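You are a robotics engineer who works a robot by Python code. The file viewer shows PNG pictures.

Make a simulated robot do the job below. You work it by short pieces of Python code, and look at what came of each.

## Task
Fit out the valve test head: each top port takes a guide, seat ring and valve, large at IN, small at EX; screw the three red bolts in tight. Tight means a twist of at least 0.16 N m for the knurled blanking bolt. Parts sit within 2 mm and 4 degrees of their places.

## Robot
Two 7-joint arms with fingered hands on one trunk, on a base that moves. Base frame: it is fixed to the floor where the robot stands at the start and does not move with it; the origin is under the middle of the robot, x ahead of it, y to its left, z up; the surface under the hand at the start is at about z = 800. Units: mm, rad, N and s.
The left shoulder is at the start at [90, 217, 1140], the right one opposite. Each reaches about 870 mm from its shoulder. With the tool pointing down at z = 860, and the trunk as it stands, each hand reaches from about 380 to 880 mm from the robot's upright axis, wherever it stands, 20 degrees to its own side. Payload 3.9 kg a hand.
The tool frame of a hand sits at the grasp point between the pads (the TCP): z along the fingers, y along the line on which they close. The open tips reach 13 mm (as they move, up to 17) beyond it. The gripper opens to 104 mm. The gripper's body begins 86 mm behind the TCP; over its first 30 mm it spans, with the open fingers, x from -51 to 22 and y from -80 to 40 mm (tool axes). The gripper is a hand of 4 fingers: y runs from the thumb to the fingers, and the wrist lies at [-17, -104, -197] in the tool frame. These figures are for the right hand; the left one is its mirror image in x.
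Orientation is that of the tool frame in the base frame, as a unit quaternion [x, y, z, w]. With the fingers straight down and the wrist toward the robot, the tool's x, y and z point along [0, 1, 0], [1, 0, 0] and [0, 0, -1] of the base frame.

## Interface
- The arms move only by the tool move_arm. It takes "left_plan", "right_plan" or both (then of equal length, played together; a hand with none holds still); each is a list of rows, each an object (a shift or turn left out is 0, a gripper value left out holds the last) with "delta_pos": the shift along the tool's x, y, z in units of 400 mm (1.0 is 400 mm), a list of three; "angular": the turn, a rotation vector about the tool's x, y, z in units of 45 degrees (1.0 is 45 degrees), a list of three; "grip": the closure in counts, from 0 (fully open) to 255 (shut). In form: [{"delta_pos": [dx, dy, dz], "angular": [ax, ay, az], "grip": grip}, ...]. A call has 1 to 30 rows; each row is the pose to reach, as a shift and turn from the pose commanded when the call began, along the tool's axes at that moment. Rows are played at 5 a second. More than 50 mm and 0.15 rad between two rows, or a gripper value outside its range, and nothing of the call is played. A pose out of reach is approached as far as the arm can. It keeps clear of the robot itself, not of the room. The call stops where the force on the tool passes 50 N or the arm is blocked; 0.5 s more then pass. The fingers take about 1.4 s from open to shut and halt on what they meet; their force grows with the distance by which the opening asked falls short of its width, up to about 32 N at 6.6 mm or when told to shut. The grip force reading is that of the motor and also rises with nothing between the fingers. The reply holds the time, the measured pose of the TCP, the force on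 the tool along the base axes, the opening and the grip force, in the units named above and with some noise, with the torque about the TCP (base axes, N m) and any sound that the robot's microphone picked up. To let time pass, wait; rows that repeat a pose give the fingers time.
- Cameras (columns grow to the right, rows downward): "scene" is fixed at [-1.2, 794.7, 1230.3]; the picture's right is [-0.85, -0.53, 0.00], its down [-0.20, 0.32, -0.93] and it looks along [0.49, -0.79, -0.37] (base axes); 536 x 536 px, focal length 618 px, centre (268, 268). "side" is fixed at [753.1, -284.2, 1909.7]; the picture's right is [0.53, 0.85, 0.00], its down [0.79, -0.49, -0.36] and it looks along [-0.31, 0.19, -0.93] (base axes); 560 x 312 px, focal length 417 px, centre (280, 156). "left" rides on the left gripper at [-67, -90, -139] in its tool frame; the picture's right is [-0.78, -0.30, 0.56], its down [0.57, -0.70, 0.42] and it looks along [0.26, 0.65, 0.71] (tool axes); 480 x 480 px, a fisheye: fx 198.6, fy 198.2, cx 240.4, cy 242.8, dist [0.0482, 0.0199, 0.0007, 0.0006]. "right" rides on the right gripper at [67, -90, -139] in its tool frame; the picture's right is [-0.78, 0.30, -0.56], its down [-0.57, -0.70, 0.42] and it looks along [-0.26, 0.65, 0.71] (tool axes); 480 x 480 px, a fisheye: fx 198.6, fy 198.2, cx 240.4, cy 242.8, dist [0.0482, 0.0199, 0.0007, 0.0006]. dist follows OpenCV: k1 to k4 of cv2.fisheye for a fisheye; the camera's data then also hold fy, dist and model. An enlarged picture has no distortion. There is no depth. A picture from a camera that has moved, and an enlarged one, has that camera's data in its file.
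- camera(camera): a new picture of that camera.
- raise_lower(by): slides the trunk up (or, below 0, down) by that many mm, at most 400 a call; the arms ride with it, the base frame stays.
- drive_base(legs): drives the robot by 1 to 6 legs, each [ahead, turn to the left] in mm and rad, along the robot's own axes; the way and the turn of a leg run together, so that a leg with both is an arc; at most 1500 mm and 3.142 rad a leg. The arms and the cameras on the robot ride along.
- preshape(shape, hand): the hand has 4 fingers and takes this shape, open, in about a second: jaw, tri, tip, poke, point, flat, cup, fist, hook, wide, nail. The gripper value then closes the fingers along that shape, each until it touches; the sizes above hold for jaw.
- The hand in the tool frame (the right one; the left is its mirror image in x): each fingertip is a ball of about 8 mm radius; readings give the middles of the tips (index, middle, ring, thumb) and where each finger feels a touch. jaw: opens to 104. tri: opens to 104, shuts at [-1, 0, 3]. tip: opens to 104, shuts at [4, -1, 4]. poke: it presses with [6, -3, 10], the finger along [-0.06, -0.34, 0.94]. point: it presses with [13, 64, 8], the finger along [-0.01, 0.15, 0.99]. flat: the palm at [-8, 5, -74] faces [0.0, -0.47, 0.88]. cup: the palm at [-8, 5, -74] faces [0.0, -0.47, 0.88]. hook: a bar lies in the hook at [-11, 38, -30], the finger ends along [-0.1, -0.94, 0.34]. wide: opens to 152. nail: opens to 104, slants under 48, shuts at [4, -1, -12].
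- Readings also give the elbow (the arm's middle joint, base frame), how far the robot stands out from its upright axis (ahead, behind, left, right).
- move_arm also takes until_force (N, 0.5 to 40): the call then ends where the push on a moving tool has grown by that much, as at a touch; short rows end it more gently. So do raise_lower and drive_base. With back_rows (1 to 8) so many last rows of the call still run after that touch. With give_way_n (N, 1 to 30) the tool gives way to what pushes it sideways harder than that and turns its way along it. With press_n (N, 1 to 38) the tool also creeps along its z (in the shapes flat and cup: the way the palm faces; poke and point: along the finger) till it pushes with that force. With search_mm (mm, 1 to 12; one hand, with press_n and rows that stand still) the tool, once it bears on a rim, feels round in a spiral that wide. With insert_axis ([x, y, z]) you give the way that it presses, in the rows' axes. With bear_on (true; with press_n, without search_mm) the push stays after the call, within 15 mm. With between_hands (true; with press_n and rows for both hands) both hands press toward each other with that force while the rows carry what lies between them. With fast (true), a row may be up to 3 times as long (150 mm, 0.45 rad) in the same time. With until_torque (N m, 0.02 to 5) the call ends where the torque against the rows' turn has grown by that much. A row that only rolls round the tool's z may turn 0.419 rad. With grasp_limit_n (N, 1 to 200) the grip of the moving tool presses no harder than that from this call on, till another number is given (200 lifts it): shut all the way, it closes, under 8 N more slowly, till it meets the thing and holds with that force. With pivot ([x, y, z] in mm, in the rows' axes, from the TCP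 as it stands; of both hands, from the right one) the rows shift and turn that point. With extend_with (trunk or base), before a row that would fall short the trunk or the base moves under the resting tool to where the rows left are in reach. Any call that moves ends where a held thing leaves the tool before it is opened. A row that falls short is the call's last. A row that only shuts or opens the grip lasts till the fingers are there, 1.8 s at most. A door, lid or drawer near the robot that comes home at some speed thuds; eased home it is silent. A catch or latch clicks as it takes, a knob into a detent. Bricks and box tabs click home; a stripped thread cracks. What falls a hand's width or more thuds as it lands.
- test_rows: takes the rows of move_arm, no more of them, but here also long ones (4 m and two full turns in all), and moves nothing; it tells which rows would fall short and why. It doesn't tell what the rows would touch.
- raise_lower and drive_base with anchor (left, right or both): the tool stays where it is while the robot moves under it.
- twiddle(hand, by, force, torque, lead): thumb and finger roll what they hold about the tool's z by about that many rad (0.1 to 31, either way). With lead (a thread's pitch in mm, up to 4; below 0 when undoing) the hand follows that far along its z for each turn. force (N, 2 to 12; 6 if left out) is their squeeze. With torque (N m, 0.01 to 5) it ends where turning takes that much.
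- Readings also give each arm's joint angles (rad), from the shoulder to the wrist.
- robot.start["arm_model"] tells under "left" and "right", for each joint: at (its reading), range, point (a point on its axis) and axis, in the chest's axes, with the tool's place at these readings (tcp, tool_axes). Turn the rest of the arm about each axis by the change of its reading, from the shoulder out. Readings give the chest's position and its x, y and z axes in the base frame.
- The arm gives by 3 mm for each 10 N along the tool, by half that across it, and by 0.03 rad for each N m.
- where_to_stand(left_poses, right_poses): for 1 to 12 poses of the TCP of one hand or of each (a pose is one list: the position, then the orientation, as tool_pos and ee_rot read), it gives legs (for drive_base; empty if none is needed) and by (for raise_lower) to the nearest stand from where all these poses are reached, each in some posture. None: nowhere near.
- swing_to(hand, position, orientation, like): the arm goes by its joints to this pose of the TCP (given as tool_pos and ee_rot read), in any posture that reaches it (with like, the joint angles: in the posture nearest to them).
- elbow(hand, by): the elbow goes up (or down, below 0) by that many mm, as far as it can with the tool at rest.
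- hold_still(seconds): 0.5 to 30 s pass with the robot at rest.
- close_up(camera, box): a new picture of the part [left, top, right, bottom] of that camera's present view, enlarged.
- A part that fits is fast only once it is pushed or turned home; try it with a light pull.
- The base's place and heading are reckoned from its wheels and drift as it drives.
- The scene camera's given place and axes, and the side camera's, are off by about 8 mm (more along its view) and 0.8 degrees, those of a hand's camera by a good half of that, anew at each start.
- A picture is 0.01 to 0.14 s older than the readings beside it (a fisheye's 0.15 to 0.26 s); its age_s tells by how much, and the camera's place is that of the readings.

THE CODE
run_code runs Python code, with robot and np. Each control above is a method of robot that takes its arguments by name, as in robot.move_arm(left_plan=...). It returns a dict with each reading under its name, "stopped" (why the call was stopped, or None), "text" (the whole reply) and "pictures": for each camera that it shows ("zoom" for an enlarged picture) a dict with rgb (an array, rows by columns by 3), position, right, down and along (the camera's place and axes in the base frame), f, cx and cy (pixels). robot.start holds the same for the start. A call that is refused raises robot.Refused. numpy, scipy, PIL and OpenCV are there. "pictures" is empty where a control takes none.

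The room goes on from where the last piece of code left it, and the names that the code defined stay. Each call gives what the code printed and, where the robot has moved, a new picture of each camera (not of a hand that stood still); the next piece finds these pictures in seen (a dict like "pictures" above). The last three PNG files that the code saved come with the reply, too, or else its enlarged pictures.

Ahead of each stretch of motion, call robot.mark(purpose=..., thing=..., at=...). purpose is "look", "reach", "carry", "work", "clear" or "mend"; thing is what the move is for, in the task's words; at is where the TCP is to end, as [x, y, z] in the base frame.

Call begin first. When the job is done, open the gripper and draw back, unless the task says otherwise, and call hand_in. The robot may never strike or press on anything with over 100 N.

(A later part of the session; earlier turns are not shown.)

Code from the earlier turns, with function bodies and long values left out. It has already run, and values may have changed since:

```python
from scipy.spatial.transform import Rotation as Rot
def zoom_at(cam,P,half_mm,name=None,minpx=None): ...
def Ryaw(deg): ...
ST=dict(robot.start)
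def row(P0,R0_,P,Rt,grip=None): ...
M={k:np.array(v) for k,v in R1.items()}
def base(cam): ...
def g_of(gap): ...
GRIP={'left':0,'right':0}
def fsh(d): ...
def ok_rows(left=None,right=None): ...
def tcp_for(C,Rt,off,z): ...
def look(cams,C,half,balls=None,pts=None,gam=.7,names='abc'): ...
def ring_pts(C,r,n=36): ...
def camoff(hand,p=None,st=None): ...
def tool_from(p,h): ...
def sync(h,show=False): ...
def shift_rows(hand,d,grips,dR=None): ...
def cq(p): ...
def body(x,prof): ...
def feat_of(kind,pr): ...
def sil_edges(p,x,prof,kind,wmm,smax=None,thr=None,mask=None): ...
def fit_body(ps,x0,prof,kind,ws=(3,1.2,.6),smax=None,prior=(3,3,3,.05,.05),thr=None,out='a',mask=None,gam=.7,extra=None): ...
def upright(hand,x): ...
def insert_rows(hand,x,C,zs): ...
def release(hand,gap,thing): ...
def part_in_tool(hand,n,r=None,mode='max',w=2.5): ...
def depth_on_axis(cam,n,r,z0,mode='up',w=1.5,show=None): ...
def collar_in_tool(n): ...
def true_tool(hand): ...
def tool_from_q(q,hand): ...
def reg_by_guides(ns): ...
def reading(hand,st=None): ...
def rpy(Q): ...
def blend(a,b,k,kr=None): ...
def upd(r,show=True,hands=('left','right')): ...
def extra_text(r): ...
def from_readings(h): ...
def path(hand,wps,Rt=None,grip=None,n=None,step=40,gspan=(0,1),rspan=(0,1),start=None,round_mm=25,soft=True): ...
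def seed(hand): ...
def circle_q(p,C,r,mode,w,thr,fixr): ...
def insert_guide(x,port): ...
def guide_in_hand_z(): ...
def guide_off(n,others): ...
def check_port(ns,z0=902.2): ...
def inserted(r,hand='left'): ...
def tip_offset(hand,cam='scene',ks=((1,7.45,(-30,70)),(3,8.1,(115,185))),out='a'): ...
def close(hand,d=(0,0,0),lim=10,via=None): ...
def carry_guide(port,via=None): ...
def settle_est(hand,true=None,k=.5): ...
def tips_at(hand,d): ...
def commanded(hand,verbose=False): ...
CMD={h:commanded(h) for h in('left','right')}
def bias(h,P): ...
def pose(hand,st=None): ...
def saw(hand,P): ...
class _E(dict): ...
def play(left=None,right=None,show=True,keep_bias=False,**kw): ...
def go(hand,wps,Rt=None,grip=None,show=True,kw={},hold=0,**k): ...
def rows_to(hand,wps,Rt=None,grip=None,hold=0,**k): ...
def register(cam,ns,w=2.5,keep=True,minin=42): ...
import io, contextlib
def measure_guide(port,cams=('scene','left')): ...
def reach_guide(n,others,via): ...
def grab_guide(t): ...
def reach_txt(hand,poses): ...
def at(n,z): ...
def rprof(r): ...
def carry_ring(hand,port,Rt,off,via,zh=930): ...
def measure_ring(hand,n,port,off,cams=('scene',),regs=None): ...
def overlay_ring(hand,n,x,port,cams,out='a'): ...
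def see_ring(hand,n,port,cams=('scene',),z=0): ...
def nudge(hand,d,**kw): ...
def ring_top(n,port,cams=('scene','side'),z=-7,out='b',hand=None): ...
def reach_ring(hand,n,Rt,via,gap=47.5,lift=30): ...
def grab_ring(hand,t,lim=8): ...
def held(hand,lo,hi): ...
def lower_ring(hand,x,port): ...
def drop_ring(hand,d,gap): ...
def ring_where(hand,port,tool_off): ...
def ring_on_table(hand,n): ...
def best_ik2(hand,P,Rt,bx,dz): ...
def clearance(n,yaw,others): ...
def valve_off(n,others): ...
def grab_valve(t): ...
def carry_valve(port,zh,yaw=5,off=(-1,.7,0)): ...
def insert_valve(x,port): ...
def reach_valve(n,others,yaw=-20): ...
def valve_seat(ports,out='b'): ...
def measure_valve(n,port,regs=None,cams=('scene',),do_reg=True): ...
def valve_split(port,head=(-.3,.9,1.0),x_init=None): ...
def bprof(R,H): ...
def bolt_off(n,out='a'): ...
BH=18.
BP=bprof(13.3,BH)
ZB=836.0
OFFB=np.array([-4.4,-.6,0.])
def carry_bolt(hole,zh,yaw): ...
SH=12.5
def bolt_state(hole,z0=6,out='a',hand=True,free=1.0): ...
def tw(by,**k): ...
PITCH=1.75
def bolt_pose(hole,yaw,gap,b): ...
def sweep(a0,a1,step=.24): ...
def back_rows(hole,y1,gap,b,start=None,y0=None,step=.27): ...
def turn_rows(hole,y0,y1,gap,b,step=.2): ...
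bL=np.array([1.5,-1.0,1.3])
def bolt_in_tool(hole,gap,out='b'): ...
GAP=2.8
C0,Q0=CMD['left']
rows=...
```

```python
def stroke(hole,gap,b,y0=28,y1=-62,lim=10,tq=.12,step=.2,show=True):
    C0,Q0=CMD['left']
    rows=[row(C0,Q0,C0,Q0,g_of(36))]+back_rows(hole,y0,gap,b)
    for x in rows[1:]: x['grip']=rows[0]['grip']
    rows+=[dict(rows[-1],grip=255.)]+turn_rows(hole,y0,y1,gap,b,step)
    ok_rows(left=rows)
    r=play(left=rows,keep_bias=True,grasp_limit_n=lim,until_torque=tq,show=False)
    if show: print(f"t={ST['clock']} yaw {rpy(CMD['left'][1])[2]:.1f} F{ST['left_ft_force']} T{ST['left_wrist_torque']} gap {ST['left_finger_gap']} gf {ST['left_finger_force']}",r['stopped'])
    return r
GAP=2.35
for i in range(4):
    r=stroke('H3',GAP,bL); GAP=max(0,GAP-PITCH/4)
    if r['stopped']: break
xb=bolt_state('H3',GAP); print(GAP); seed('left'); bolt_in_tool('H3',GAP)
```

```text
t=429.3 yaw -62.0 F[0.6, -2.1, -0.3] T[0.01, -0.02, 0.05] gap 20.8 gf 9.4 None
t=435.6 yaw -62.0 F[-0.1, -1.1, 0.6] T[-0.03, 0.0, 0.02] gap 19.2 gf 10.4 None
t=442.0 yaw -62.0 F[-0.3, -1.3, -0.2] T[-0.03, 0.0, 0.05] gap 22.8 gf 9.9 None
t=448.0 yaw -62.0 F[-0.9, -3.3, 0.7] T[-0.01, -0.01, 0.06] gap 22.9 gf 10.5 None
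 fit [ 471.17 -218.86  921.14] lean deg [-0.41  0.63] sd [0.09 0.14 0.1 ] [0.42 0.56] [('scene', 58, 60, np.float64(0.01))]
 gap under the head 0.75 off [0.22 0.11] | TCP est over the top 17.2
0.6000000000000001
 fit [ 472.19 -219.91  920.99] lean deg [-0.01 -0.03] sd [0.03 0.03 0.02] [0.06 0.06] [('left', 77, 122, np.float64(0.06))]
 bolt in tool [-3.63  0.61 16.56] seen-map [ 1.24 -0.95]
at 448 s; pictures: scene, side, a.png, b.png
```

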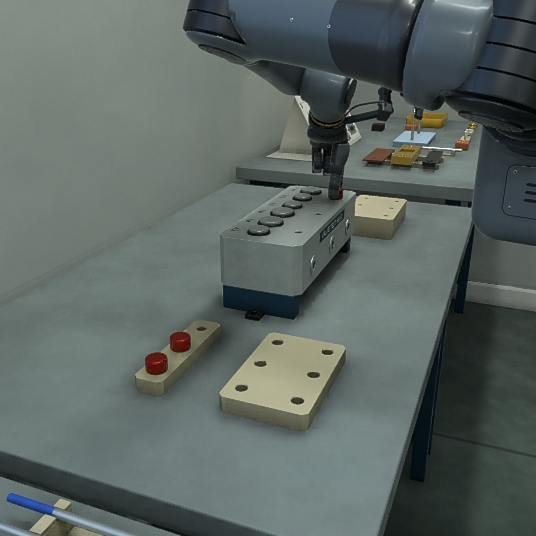

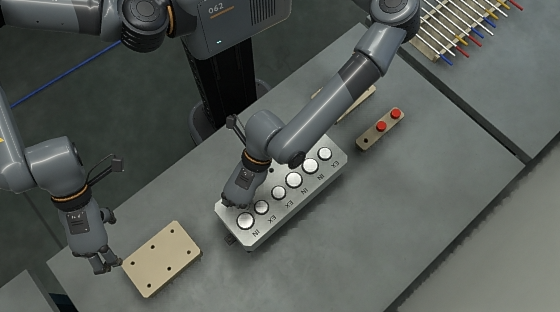

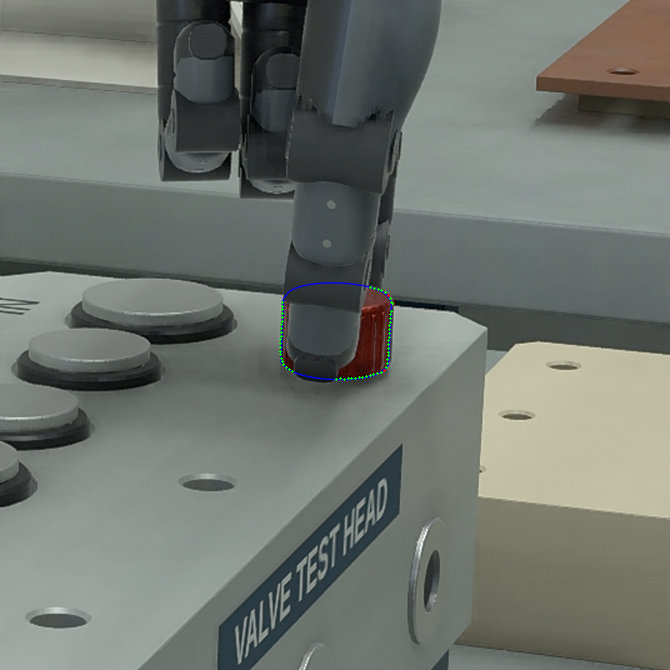

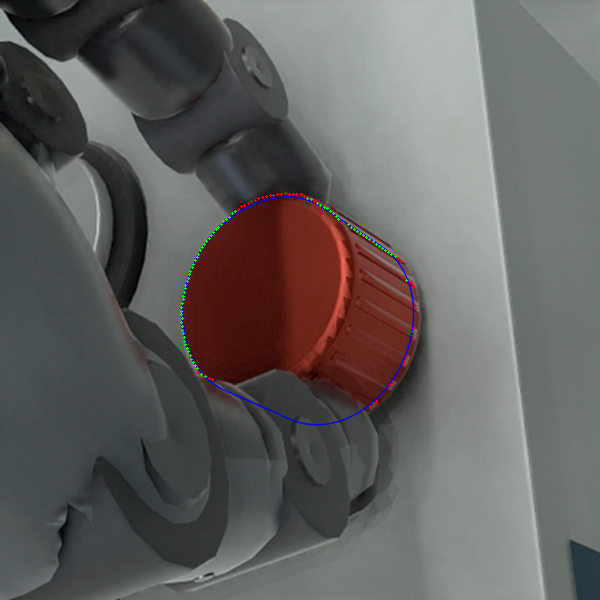

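```python
GAP=.65
for i in range(3):
    r=stroke('H3',GAP,bL); GAP=max(0,GAP-PITCH/4)
    if r['stopped']: break
print(r['text'][:700])
xb=bolt_state('H3',0)
```

```text
t=454.6 yaw -62.0 F[0.5, 1.3, -0.1] T[0.04, -0.03, 0.14] gap 22.8 gf 10.3 None
t=461.0 yaw -62.0 F[-1.6, -1.9, -0.5] T[-0.01, 0.01, 0.1] gap 23.7 gf 9.6 None
  (commanded pose read back) [ 474.03 -216.31  935.44]
t=466.9 yaw -62.0 F[7.6, 0.8, 0.4] T[0.0, -0.04, 0.15] gap 21.1 gf 10.0 None
clock: 466.9
left_tool_pos: [478.7, -213.8, 934.6]
left_ee_rot: [0.969, 0.245, 0.004, 0.002]
left_ft_force: [7.6, 0.8, 0.4]
left_wrist_torque: [0.0, -0.04, 0.15]
left_finger_gap: 21.1
left_finger_force: 10.0
left_shape: tip
left_fingertips: [[-8.4, 17.3, 4.1], [11.1, -2.2, -58.1], [29.6, -4.8, -64.4], [0.6, -17.0, 2.2]]
left_touch: [[-8.9, 12.2, 4.0], -, -, [-1.9, -11.2, 1.9]]
left_joint angles: [1.73, 0.421, -1.6, 1.48, -1.623, 0.668, -2.71]
left_elbow: [398.0, 210.2, 1241.3]
right_tool_pos: [451.8, -490.9, 1048.4]
right_ee_rot: [0.828, 0.561, 0.001, -0.001]
right_ft_force: [0.3, -0.2, -0.5]
right_wrist_torque: [0.01, 0.01, -0.02]
right_finger_gap: 72.1
right_finger_force: 0.0
right_shape: 
 fit [ 470.81 -219.03  920.71] lean deg [-0.5  -0.24] sd [0.09 0.14 0.07] [0.44 0.28] [('scene', 56, 56, np.float64(0.0))]
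 gap under the head 0.33 off [-0.14 -0.06] | TCP est over the top 16.9
at 467 s; pictures: scene, left, side, a.png
```

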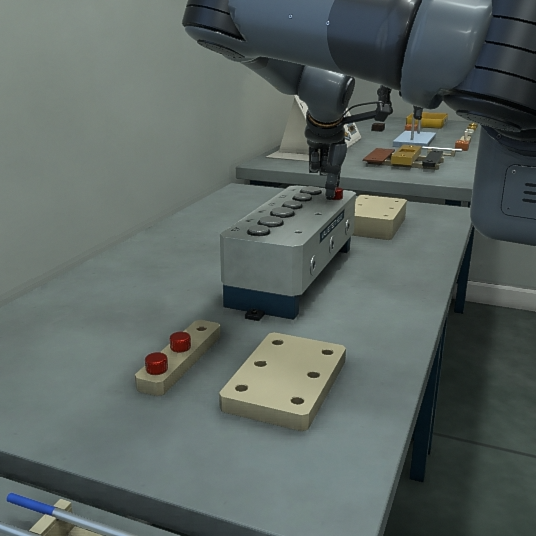

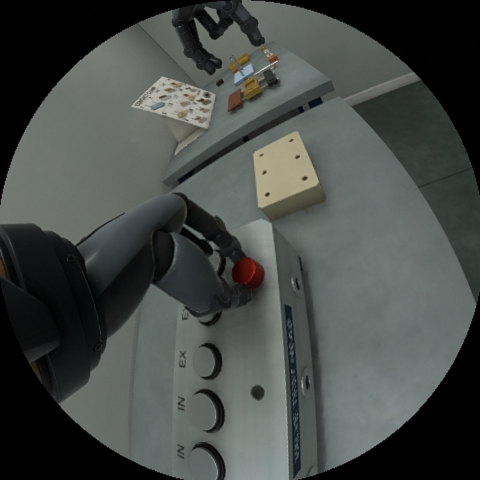

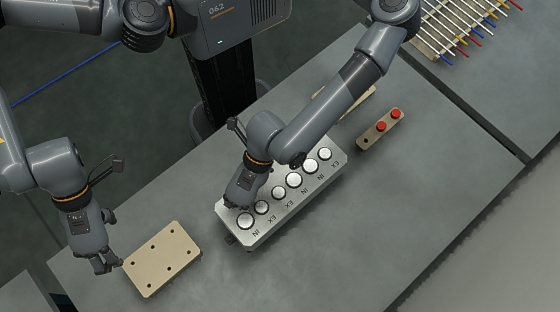

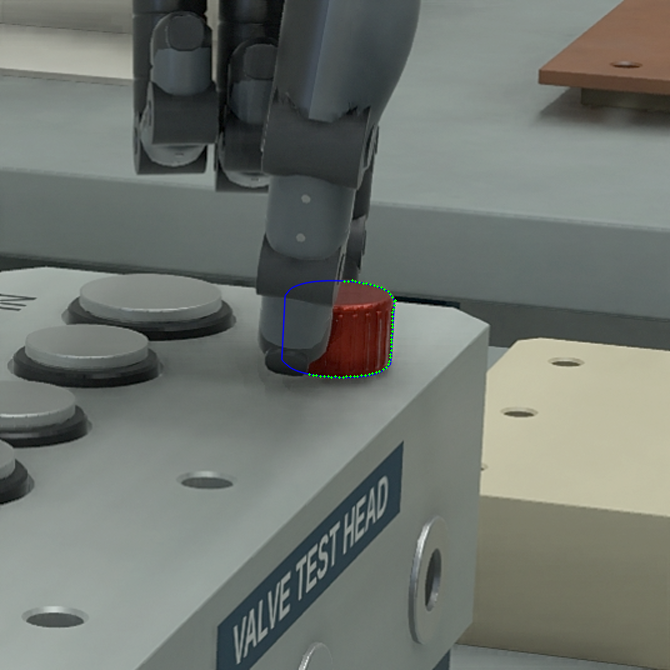

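```python
def regrip(hole,b,y0,lim):
    C0,Q0=CMD['left']
    rows=[row(C0,Q0,C0,Q0,g_of(36))]+back_rows(hole,y0,0,b,step=.145)
    for x in rows[1:]: x['grip']=rows[0]['grip']
    rows+=[dict(rows[-1],grip=255.)]
    ok_rows(left=rows); return play(left=rows,keep_bias=True,grasp_limit_n=lim)
def axis_torque(hole):
    F=np.array(ST['left_ft_force']); T=np.array(ST['left_wrist_torque']); P=pose('left')[0]
    return T[2]+np.cross((P-M[hole])/1000,F)[2]
r=regrip('H3',bL,0,22); print(ST['left_fingertips'],ST.get('left_touch'),axis_torque('H3'))
seed('left'); bolt_in_tool('H3',0.2)
```

```text
t=473.1 stop=None
 left: read [ 471.1 -213.9  933.5] [0. 0. 0.] est [ 471.55 -214.81  936.95] [-0.  0. -0.] F[-0.4, 1.2, -0.7] T[0.01, -0.03, 0.1] gap 22.0 gf 21.9
[[-8.4, 17.3, 4.1], [11.6, -3.0, -56.2], [30.3, -5.8, -63.2], [1.0, -18.9, 1.6]] [[-7.2, 13.2, 3.8], None, None, [-1.3, -13.3, 1.8]] 0.1023830917455169
 fit [ 473.27 -218.77  920.59] lean deg [0.01 0.  ] sd [0.03 0.03 0.02] [0.06 0.06] [('left', 78, 114, np.float64(0.05))]
 bolt in tool [-3.97  1.71 16.36] seen-map [2.32 0.19]
at 473 s; pictures: scene, left, side, b.png
```

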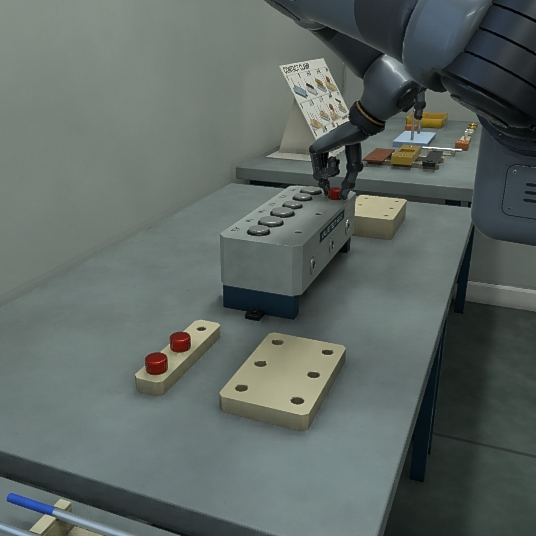

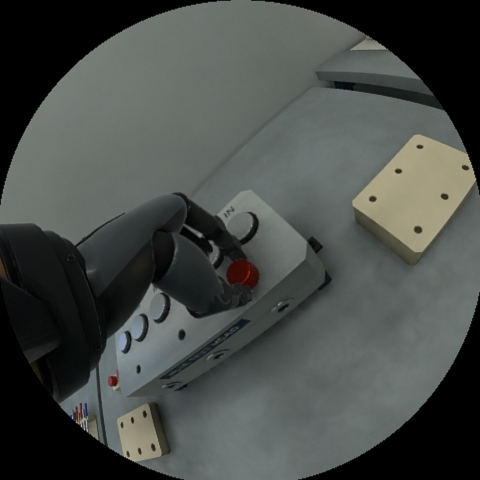

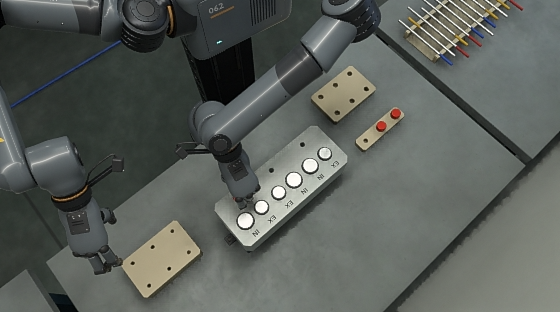

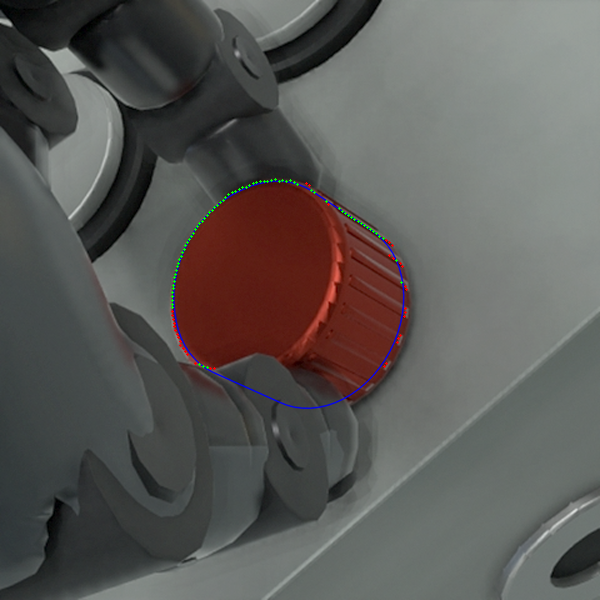

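```python
def final_turn(hole,b,grow,deg=45,n=22):
    C0,Q0=CMD['left']; y0=rpy(Q0)[2]; P0,_=bolt_pose(hole,y0,0,b)
    rows=[]
    for y in y0-np.linspace(0,deg,n+1)[1:]:
        P,Q=bolt_pose(hole,y,0,b); rows.append(row(C0,Q0,P-P0+C0,Q))
    ok_rows(left=rows); r=play(left=rows,keep_bias=True,until_torque=grow)
    print('turned',round(y0-rpy(CMD['left'][1])[2],1),'axis torque',round(axis_torque(hole),3),ST['left_fingertips'],ST.get('left_touch')); return r
pre=zoom_at('left',M['H3']+[0,0,10],22); base('side'); 
r=final_turn('H3',bL,.15)
print(r['text'][:500])
```

```text
(commanded pose read back) [ 470.88 -214.34  933.77]
t=476.9 stop=stopped in row 10 (left hand): the torque grew by the amount asked; the commanded pose is now the measured one
 left: read [ 471.4 -213.7  934.9] [  0.16   0.03 -17.98] est [ 472.38 -215.58  935.64] [  0.12   0.14 -18.39] F[-0.5, 2.0, 1.4] T[-0.01, -0.04, 0.25] gap 21.6 gf 21.6
  >> ['stopped in row 10 (left hand): the torque grew by the amount asked; the commanded pose is now the measured one']
turned 18.4 axis torque 0.255 [[-8.4, 17.3, 4.1], [11.0, -2.0, -56.9], [29.9, -5.5, -64.0], [0.2, -18.6, 2.8]] [[-7.3, 12.5, 4.1], None, None, [-1.5, -12.6, 3.3]]
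clock: 476.9
left_tool_pos: [471.4, -213.7, 934.9]
left_ee_rot: [0.809, 0.588, 0.001, -0.001]
left_ft_force: [-0.5, 2.0, 1.4]
left_wrist_torque: [-0.01, -0.04, 0.25]
left_finger_gap: 21.6
left_finger_force: 21.6
left_shape: tip
left_fingertips: [[-8.4, 17.3, 4.1], [11.0, -2.0, -56.9], [29.9, -5.5, -64.0], [0.2, -18.6, 2.8]]
left_touch: [[-7.3, 12.5, 4.1], -, -, [-1.5, -12.6, 3.3]]
left_joint angles: [1.932, 0.246, -1.649, 1.492, -1.885, 1.065, -1.635]
left_elbow: [378.5, 143.4, 1277.6]
right_too
at 477 s; pictures: scene, left, side, 1657_zoom.png
```

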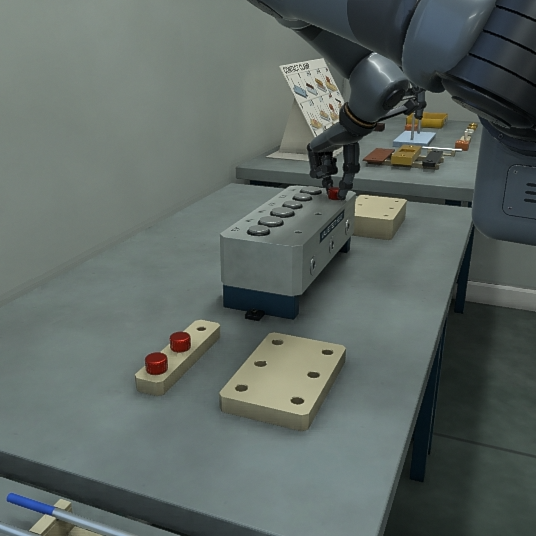

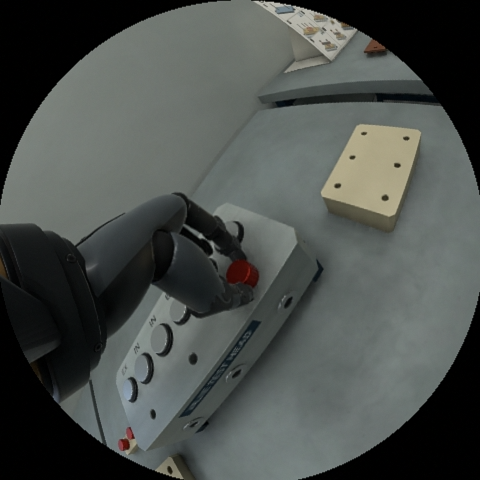

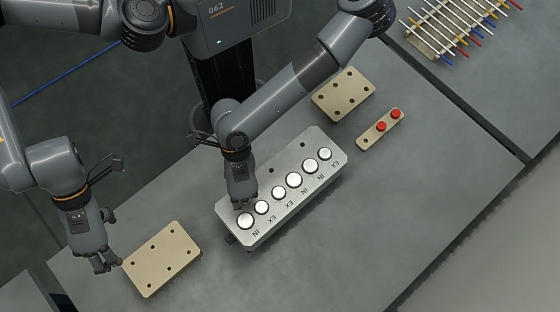

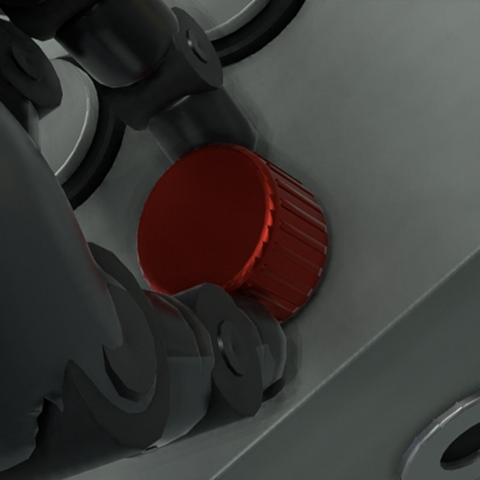

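```python
print([robot.camera(camera='side').get('left_wrist_torque') for _ in range(4)])
def reach_bolt(n,yaw=10):
    P,Q=pose('left'); Pb=tcp_for(M[n],Ryaw(yaw),OFFB,ZB)
    release('left',42,'red bolt')
    robot.mark(purpose='reach',thing='red bolt',at=Pb.tolist())
    go('left',[np.array([P[0],P[1],990.]),np.array([Pb[0],Pb[1],990.]),Pb+[0,0,24]],Ryaw(yaw),grip=g_of(42),step=44,rspan=(.1,.8),hold=1,round_mm=50)
    seed('left'); P,Q=true_tool('left'); p=zoom_at('left',M[n]-[0,0,8],24)
    x=fit_body([p],np.array([*(M[n]-[0,0,BH]),0,0]),BP,'red',ws=(3,1.2,.6),prior=(4,4,.02,.001,.001),out='a')
    t=Q.T@(x[:3]+[0,0,BH]-P); print(' top in tool',t,'seen-map',x[:3]+[0,0,BH]-M[n])
    print(tip_offset('left',ks=((0,7.45,(-30,100)),(3,8.1,(90,200))),out='b'))
    return t
M['B2'][:2]=[477.0,233.3]; M['B1'][:2]=[467.0,292.6]
t=reach_bolt('B2')
xb=bolt_state('H3',0,out='c')
```

```text
[None, None, None, None]
t=483.4 stop=None
 left: read [474.5 241.6 860.1] [ 0.    0.   10.14] est [476.83 237.74 860.  ] [ 0.  0. 10.] F[-0.2, 0.2, 0.1] T[0.0, -0.05, 0.0] gap 42.9 gf 0.1
 fit [477.68 230.61 820.01] lean deg [-0.01  0.03] sd [0.03 0.03 0.02] [0.06 0.06] [('left', 106, 165, np.float64(0.11))]
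 top in tool [-7.17 -0.4  21.99] seen-map [ 0.68 -2.69  0.01]
  tip 0 right,down [-1.25  0.55] 0.35
  tip 3 right,down [-1.7  1.3] 0.35
[-1.48  0.92]
 fit [ 471.1  -218.88  920.68] lean deg [-0.08 -0.11] sd [0.08 0.14 0.05] [0.27 0.22] [('scene', 92, 97, np.float64(0.04))]
 gap under the head 0.29 off [0.15 0.09] | TCP est over the top -60.4
at 483 s; pictures: scene, left, side, a.png, b.png, c.png
```

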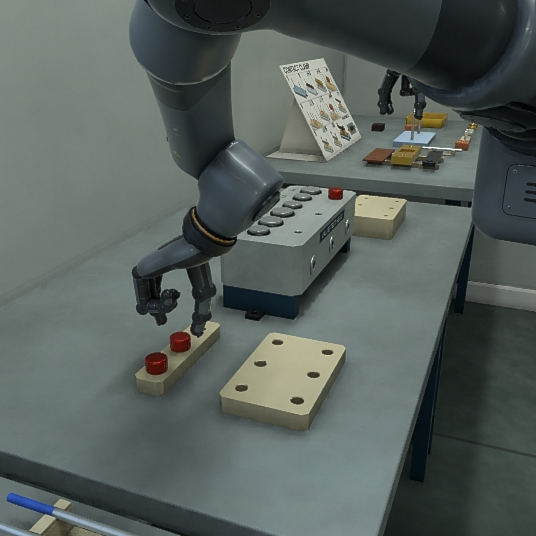

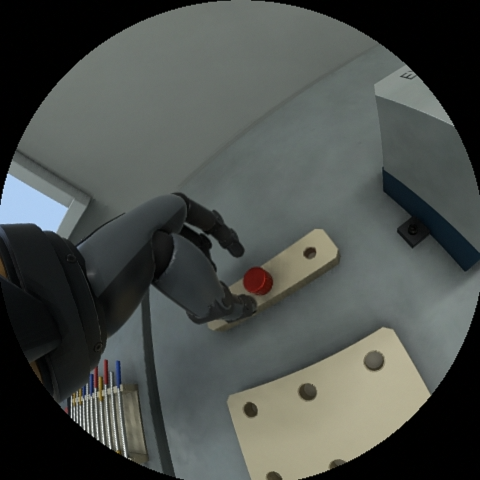

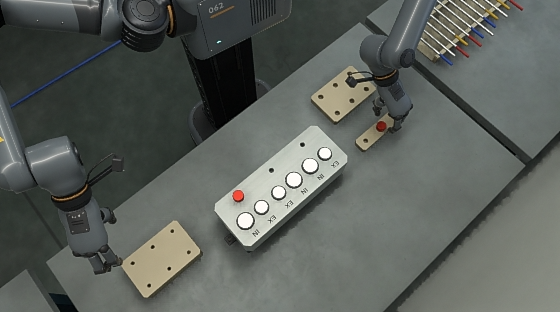

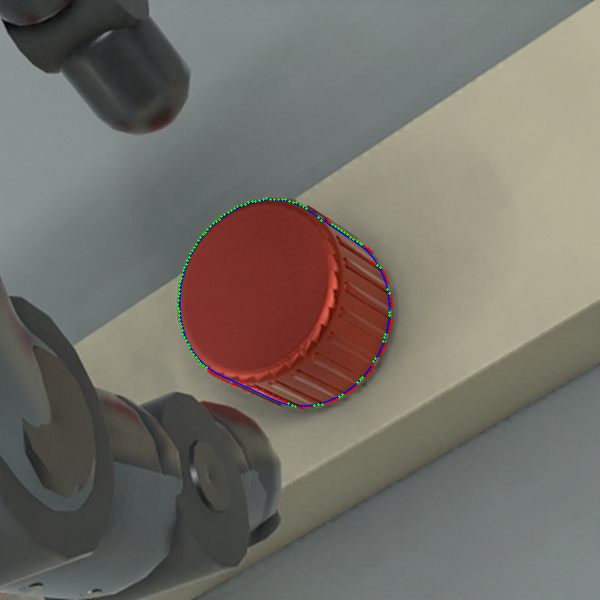

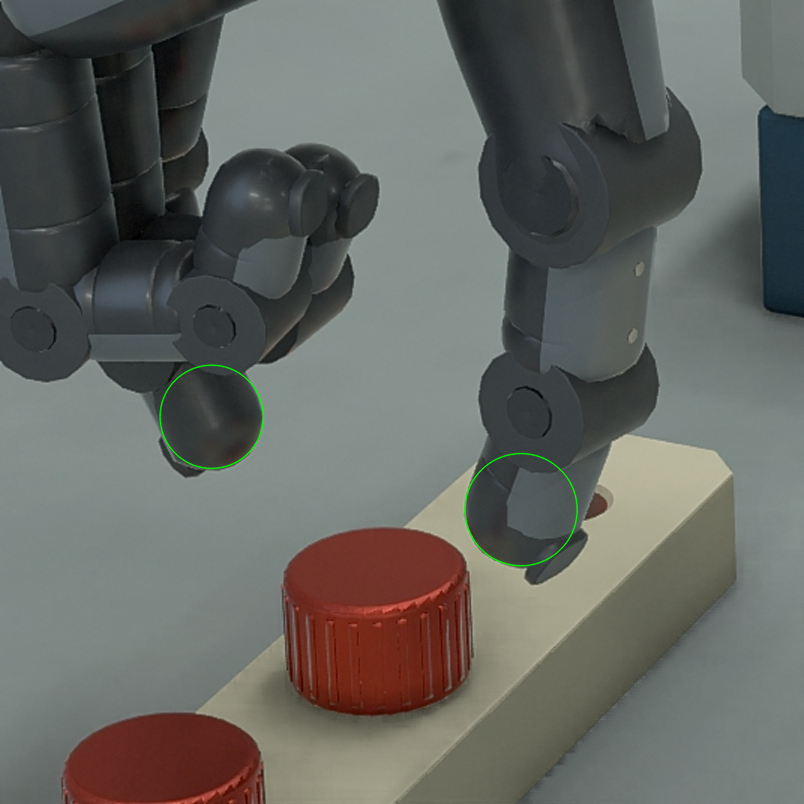

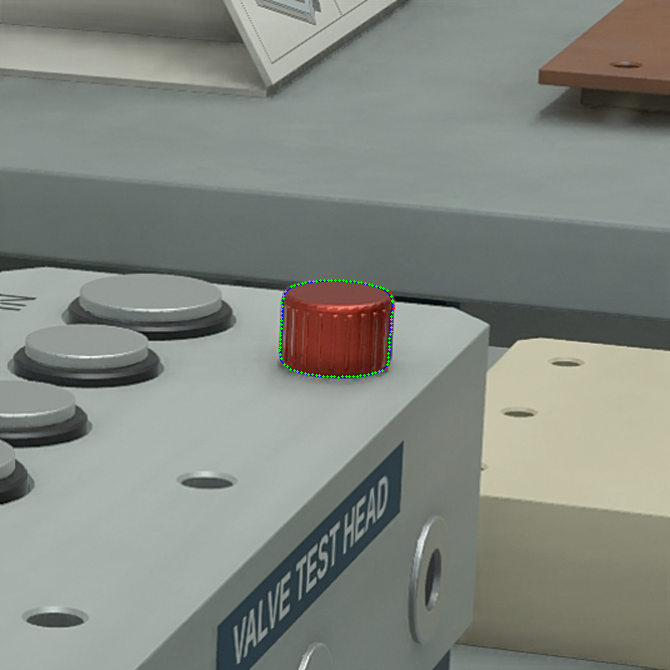

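```python
def grab_bolt(t):
    P,Q=pose('left'); d=Q@(np.array([t[0],t[1],0])-OFFB); d[2]=ZB-P[2]; C0,Q0=CMD['left']
    rows=[row(C0,Q0,C0+d*[v,v,u],Q0,g) for v,u,g in((.7,.4,GRIP['left']),(1,.85,GRIP['left']),(1,1,g_of(36)),(1,1,255))]
    r=play(left=rows,grasp_limit_n=10); print(ST['left_fingertips'],ST.get('left_touch'))
def measure_bolt(hole,regs):
    register('left',regs,minin=38,keep=False); base('scene')
    P,Q=true_tool('left'); Hc=P+Q@[-4.4,-.8,16.2]
    psn=zoom_at('scene',Hc,20); ph=zoom_at('left',Hc+[0,0,6],24)
    x=fit_body([psn,ph],np.array([*Hc,0,0]),BP,'red',ws=(2.5,1.2,.6),prior=(3,3,1,.05,.05),out='a')
    print('head bottom - hole',x[:3]-M[hole],'in tool',Q.T@(x[:3]-P)); return x
grab_bolt(t); held('left',17,27)
r=carry_bolt('H2',958,28)
x=measure_bolt('H2',['H1','T2','T3','T4','T5','T6'])
```

```text
t=485.5 stop=None
 left: read [475.8 237.5 835.4] [ 0.    0.   10.14] est [477.51 235.04 836.  ] [ 0.  0. 10.] F[-0.8, 1.1, 0.1] T[0.01, -0.01, -0.02] gap 22.0 gf 10.0
[[-8.6, 16.3, 4.2], [11.4, -3.0, -51.2], [30.3, -7.1, -59.2], [0.6, -20.6, 3.0]] [[-6.4, 14.3, 3.8], None, None, [1.4, -12.9, 3.0]]
t=489.6 stop=None
 left: read [ 451.2 -110.3  957.4] [-0.24 -0.28 27.99] est [ 451.65 -111.12  958.01] [ 0.  0. 28.] F[-0.1, 0.1, -1.0] T[0.01, 0.03, 0.02] gap 23.0 gf 10.2
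  [[-8.6, 16.3, 4.2], [10.8, -2.3, -57.8], [29.9, -4.1, -64.9], [0.6, -19.1, 2.5]] [[-6.0, 13.0, 3.4], None, None, [0.4, -12.7, 1.3]]
 reg left [] rms None true [ 451.65 -111.12  958.01] [ 0.  0. 28.] true-est [0. 0. 0.] true-cmd [ 2.13 -0.77  0.76] true-camread [ 1.07 -0.68  1.16]
 fit [ 453.03 -113.15  941.63] lean deg [1.32 0.22] sd [0.04 0.04 0.02] [0.23 0.21] [('scene', 83, 97, np.float64(-0.03)), ('left', 87, 130, np.float64(0.04))]
head bottom - hole [-0.16  2.13 21.24] in tool [-2.44  0.27 16.38]
at 490 s; pictures: scene, left, side, a.png
```

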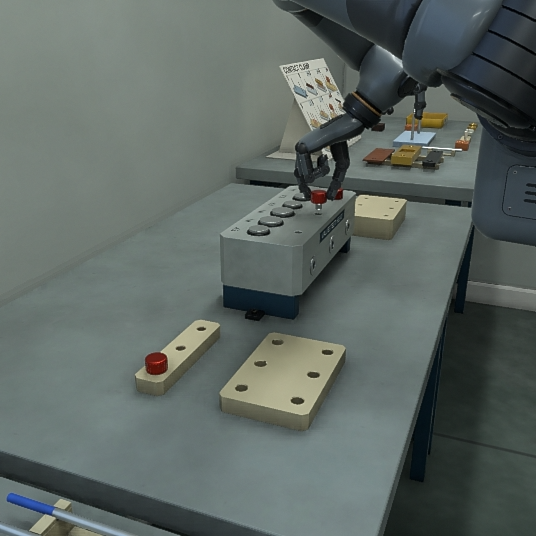

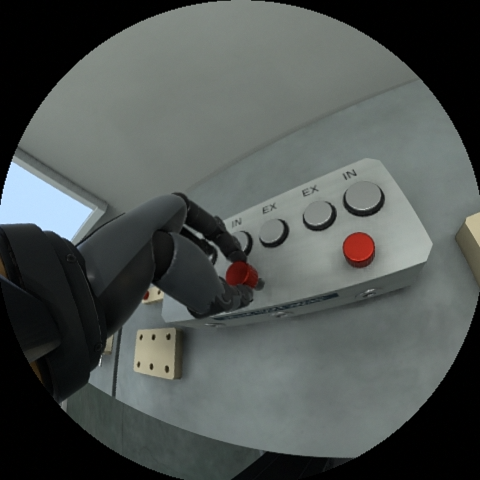

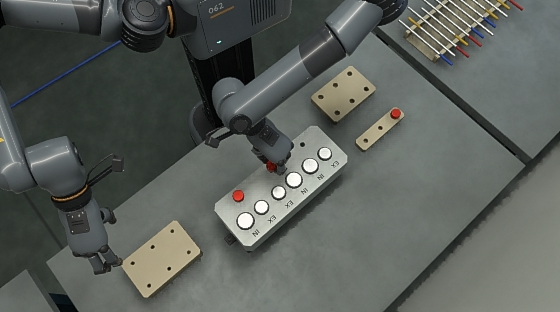

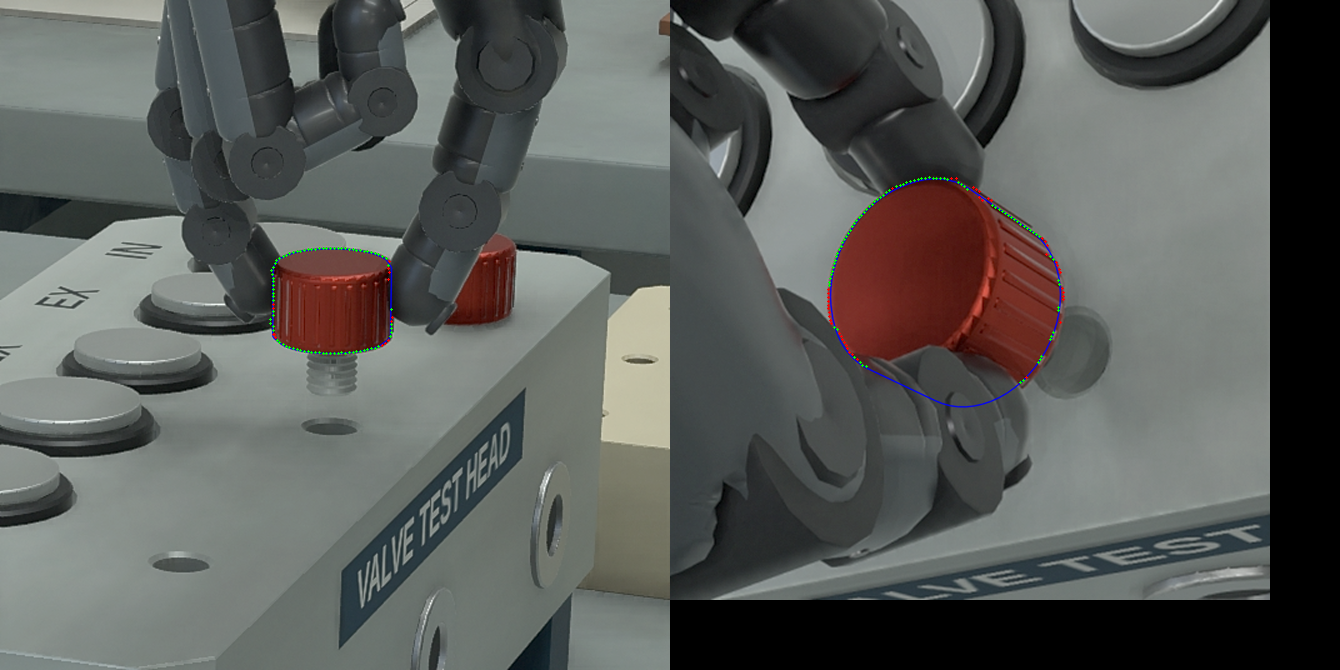

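```python
base('side'); base('scene'); seed('left')
psn=zoom_at('scene',x[:3],20); psd=zoom_at('side',x[:3]+[0,0,10],20)
x2=fit_body([psn,psd],x,BP,'red',ws=(2.5,1.2,.6),prior=(3,3,3,.03,.03),out='a')
print('fixed cams: head bottom - hole',x2[:3]-M['H2'])
ph=zoom_at('left',M['H3']+[0,0,10],24)
x3=fit_body([ph],np.array([*(M['H3']+[0,0,.3]),0,0]),BP,'red',ws=(3,1.2,.6),prior=(4,4,.02,.001,.001),out='b')
print('seated bolt seen - map',x3[:3]-M['H3'])
```

```text
fit [ 452.81 -113.42  941.57] lean deg [1.04 0.36] sd [0.05 0.07 0.03] [0.25 0.2 ] [('scene', 89, 91, np.float64(0.01)), ('side', 33, 33, np.float64(0.01))]
fixed cams: head bottom - hole [-0.38  1.86 21.19]
 fit [ 471.74 -219.91  920.7 ] lean deg [0.03 0.01] sd [0.03 0.02 0.02] [0.06 0.06] [('left', 85, 153, np.float64(0.17))]
seated bolt seen - map [ 0.79 -0.94  0.31]
at 490 s; pictures: a.png, b.png
```

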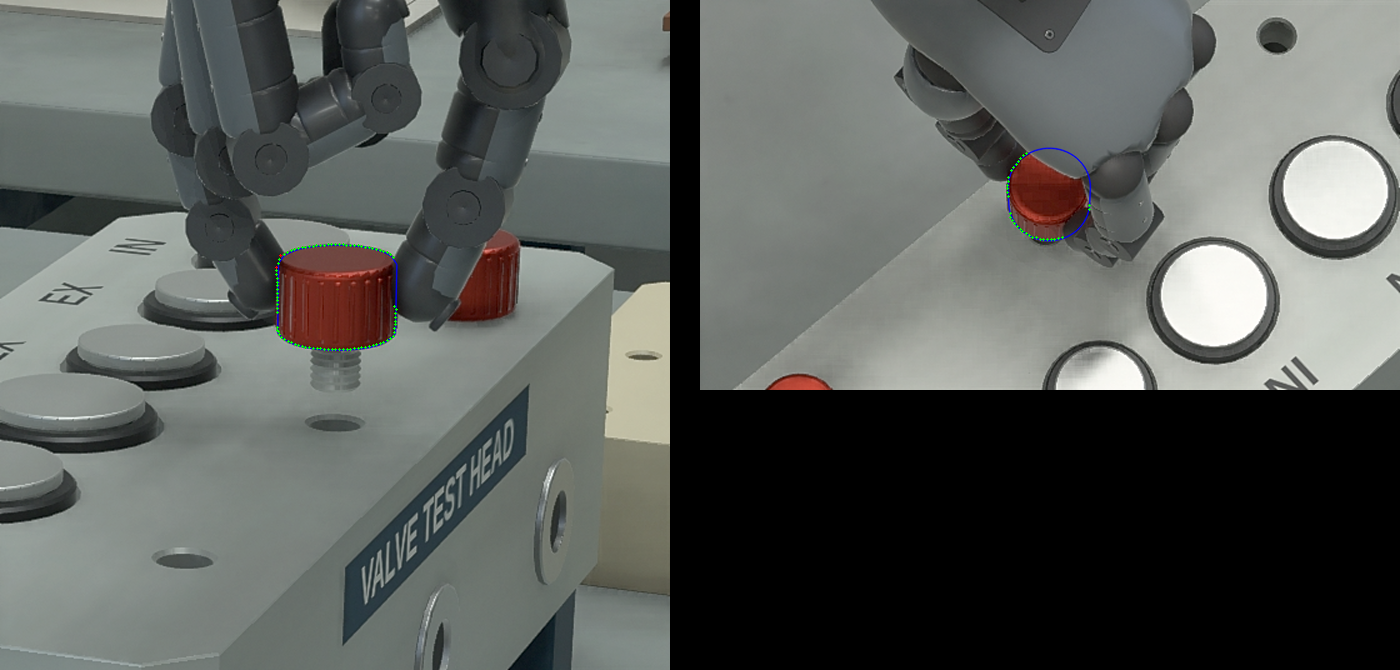

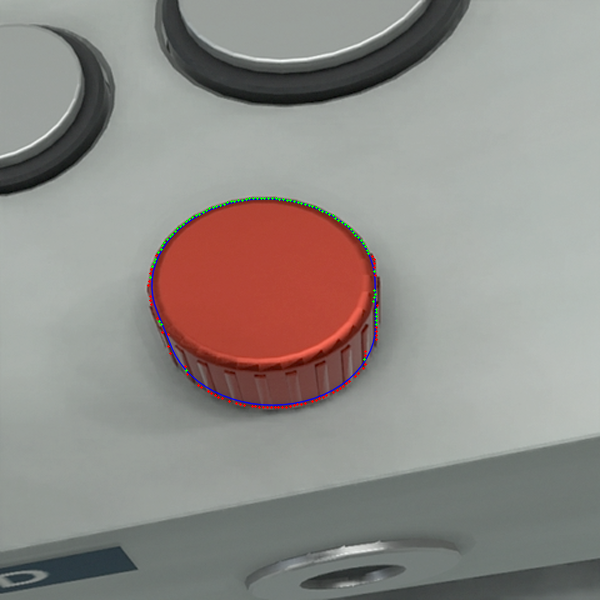

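```python
def start_bolt(hole,x,b,y1=-62):
    xt=x.copy(); xt[3:]*=.6; xt[:2]-=xt[3:]*SH; xt[2]-=SH
    P,Q=pose('left'); z=P[2]; drop=x[2]-M[hole][2]-7.25
    rows=insert_rows('left',xt,M[hole],[z-2.5,z-6,z-drop+4,z-drop+1.5,z-drop+.3])
    ok_rows(left=rows); r=play(left=rows,until_force=5,keep_bias=True)
    if r['stopped']: return r
    robot.mark(purpose='work',thing='red bolt',at=bolt_pose(hole,-20,0,0)[0].tolist())
    C0,Q0=CMD['left']; A=M[hole]-b; y0=rpy(Q0)[2]; rows=[row(C0,Q0,C0,Q0)]
    for y in sweep(y0,y1,.14)[0]:
        R=Rot.from_euler('z',y-y0,degrees=True).as_matrix(); rows.append(row(C0,Q0,A+R@(C0-A),R@Q0))
    ok_rows(left=rows); r=play(left=rows,press_n=2,keep_bias=True); print(ST['left_fingertips'],ST.get('left_touch')); return r
bL=np.array([1.9,-1.05,.9])
r=start_bolt('H2',x2,bL)
xb=bolt_state('H2',7)
```

```text
t=491.1 stop=None
 left: read [ 450.2 -111.9  942.5] [-0.1  -0.73 28.15] est [ 451.87 -113.    944.34] [-0.1  -0.65 28.  ] F[0.8, -2.0, 0.1] T[0.03, -0.05, -0.04] gap 23.0 gf 10.7
  (commanded pose read back) [ 453.37 -112.26  941.02]
t=494.5 stop=None
 left: read [ 453.8 -112.1  941.1] [  0.11  -0.97 -61.87] est [ 455.56 -112.96  941.73] [ -0.1   -0.66 -62.  ] F[2.1, -2.3, 2.7] T[-0.06, -0.05, 0.03] gap 22.8 gf 9.9
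[[-8.0, 18.2, 4.7], [10.8, -2.3, -57.8], [29.9, -4.1, -64.9], [-0.1, -18.0, 1.8]] [[-5.6, 14.3, 3.7], None, None, [0.2, -12.5, 1.9]]
 fit [ 453.17 -115.27  927.29] lean deg [-0.54  0.79] sd [0.08 0.14 0.09] [0.42 0.54] [('scene', 66, 68, np.float64(0.06))]
 gap under the head 6.91 off [-0.02  0.01] | TCP est over the top 21.3
at 494 s; pictures: scene, left, side, a.png
```

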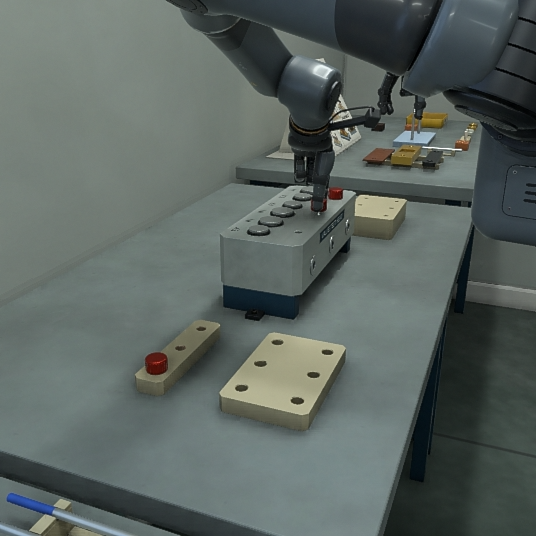

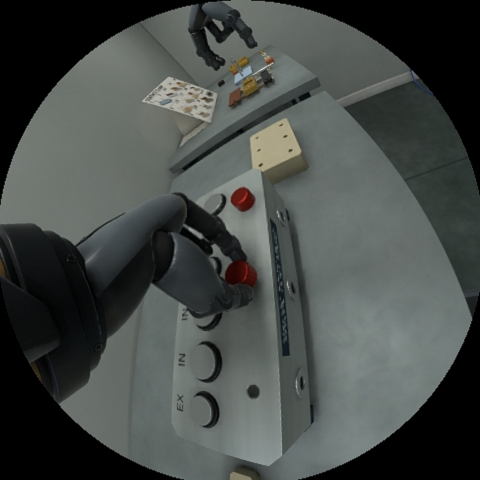

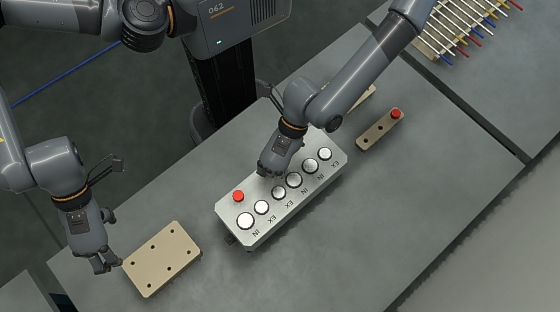

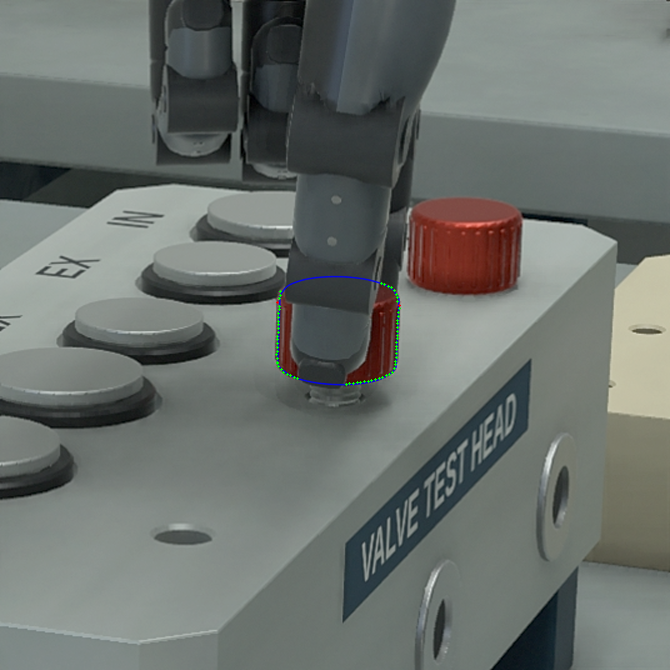

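```python
def stroke(hole,gap,b,y0=28,y1=-62,lim=10,step=.2,turn=True):
    C0,Q0=CMD['left']; tilt=np.degrees(np.arccos(min(1,-Q0[2,2])))
    for bs in([.27] if tilt<.1 else [])+[.145]:
        rows=[row(C0,Q0,C0,Q0,g_of(36))]+back_rows(hole,y0,gap,b,step=bs)
        for x in rows[1:]: x['grip']=rows[0]['grip']
        rows+=[dict(rows[-1],grip=255.)]+(turn_rows(hole,y0,y1,gap,b,step) if turn else [])
        ok_rows(left=rows)
        try: r=play(left=rows,keep_bias=True,grasp_limit_n=lim,show=False); break
        except robot.Refused as e: print('refused',bs,e)
    print(f"t={ST['clock']} yaw {rpy(CMD['left'][1])[2]:.1f} F{ST['left_ft_force']} T{ST['left_wrist_torque']} gap {ST['left_finger_gap']} gf {ST['left_finger_force']}",r['stopped'])
    return r
def quiet_gap(hole,g):
    with contextlib.redirect_stdout(io.StringIO()): x=bolt_state(hole,g)
    return x[2]-M[hole][2]
GAP=6.85
for i in range(3):
    r=stroke('H2',GAP-.3,bL); GAP-=PITCH/4
    print('   expected',round(GAP,2),'seen',round(quiet_gap('H2',GAP),2))
    if r['stopped'] or np.linalg.norm(ST['left_ft_force'])>8: break
seed('left'); bolt_in_tool('H2',GAP)
```

```text
t=501.7 yaw -62.0 F[1.4, -1.1, 0.0] T[0.01, -0.01, 0.07] gap 22.1 gf 4.9 None
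   expected 6.41 seen 6.53
t=508.9 yaw -62.0 F[1.9, -3.8, -1.5] T[-0.04, -0.05, 0.02] gap 19.1 gf 9.5 None
   expected 5.97 seen 6.07
t=516.0 yaw -62.0 F[5.5, -1.6, 0.4] T[-0.04, 0.0, 0.04] gap 20.3 gf 10.2 None
   expected 5.54 seen 5.6
 fit [ 451.92 -115.46  925.92] lean deg [ 0.   -0.01] sd [0.03 0.03 0.02] [0.06 0.06] [('left', 100, 154, np.float64(0.0))]
 bolt in tool [-6.04 -0.84 15.49] seen-map [-1.27 -0.18]
at 516 s; pictures: scene, left, side, a.png, b.png
```

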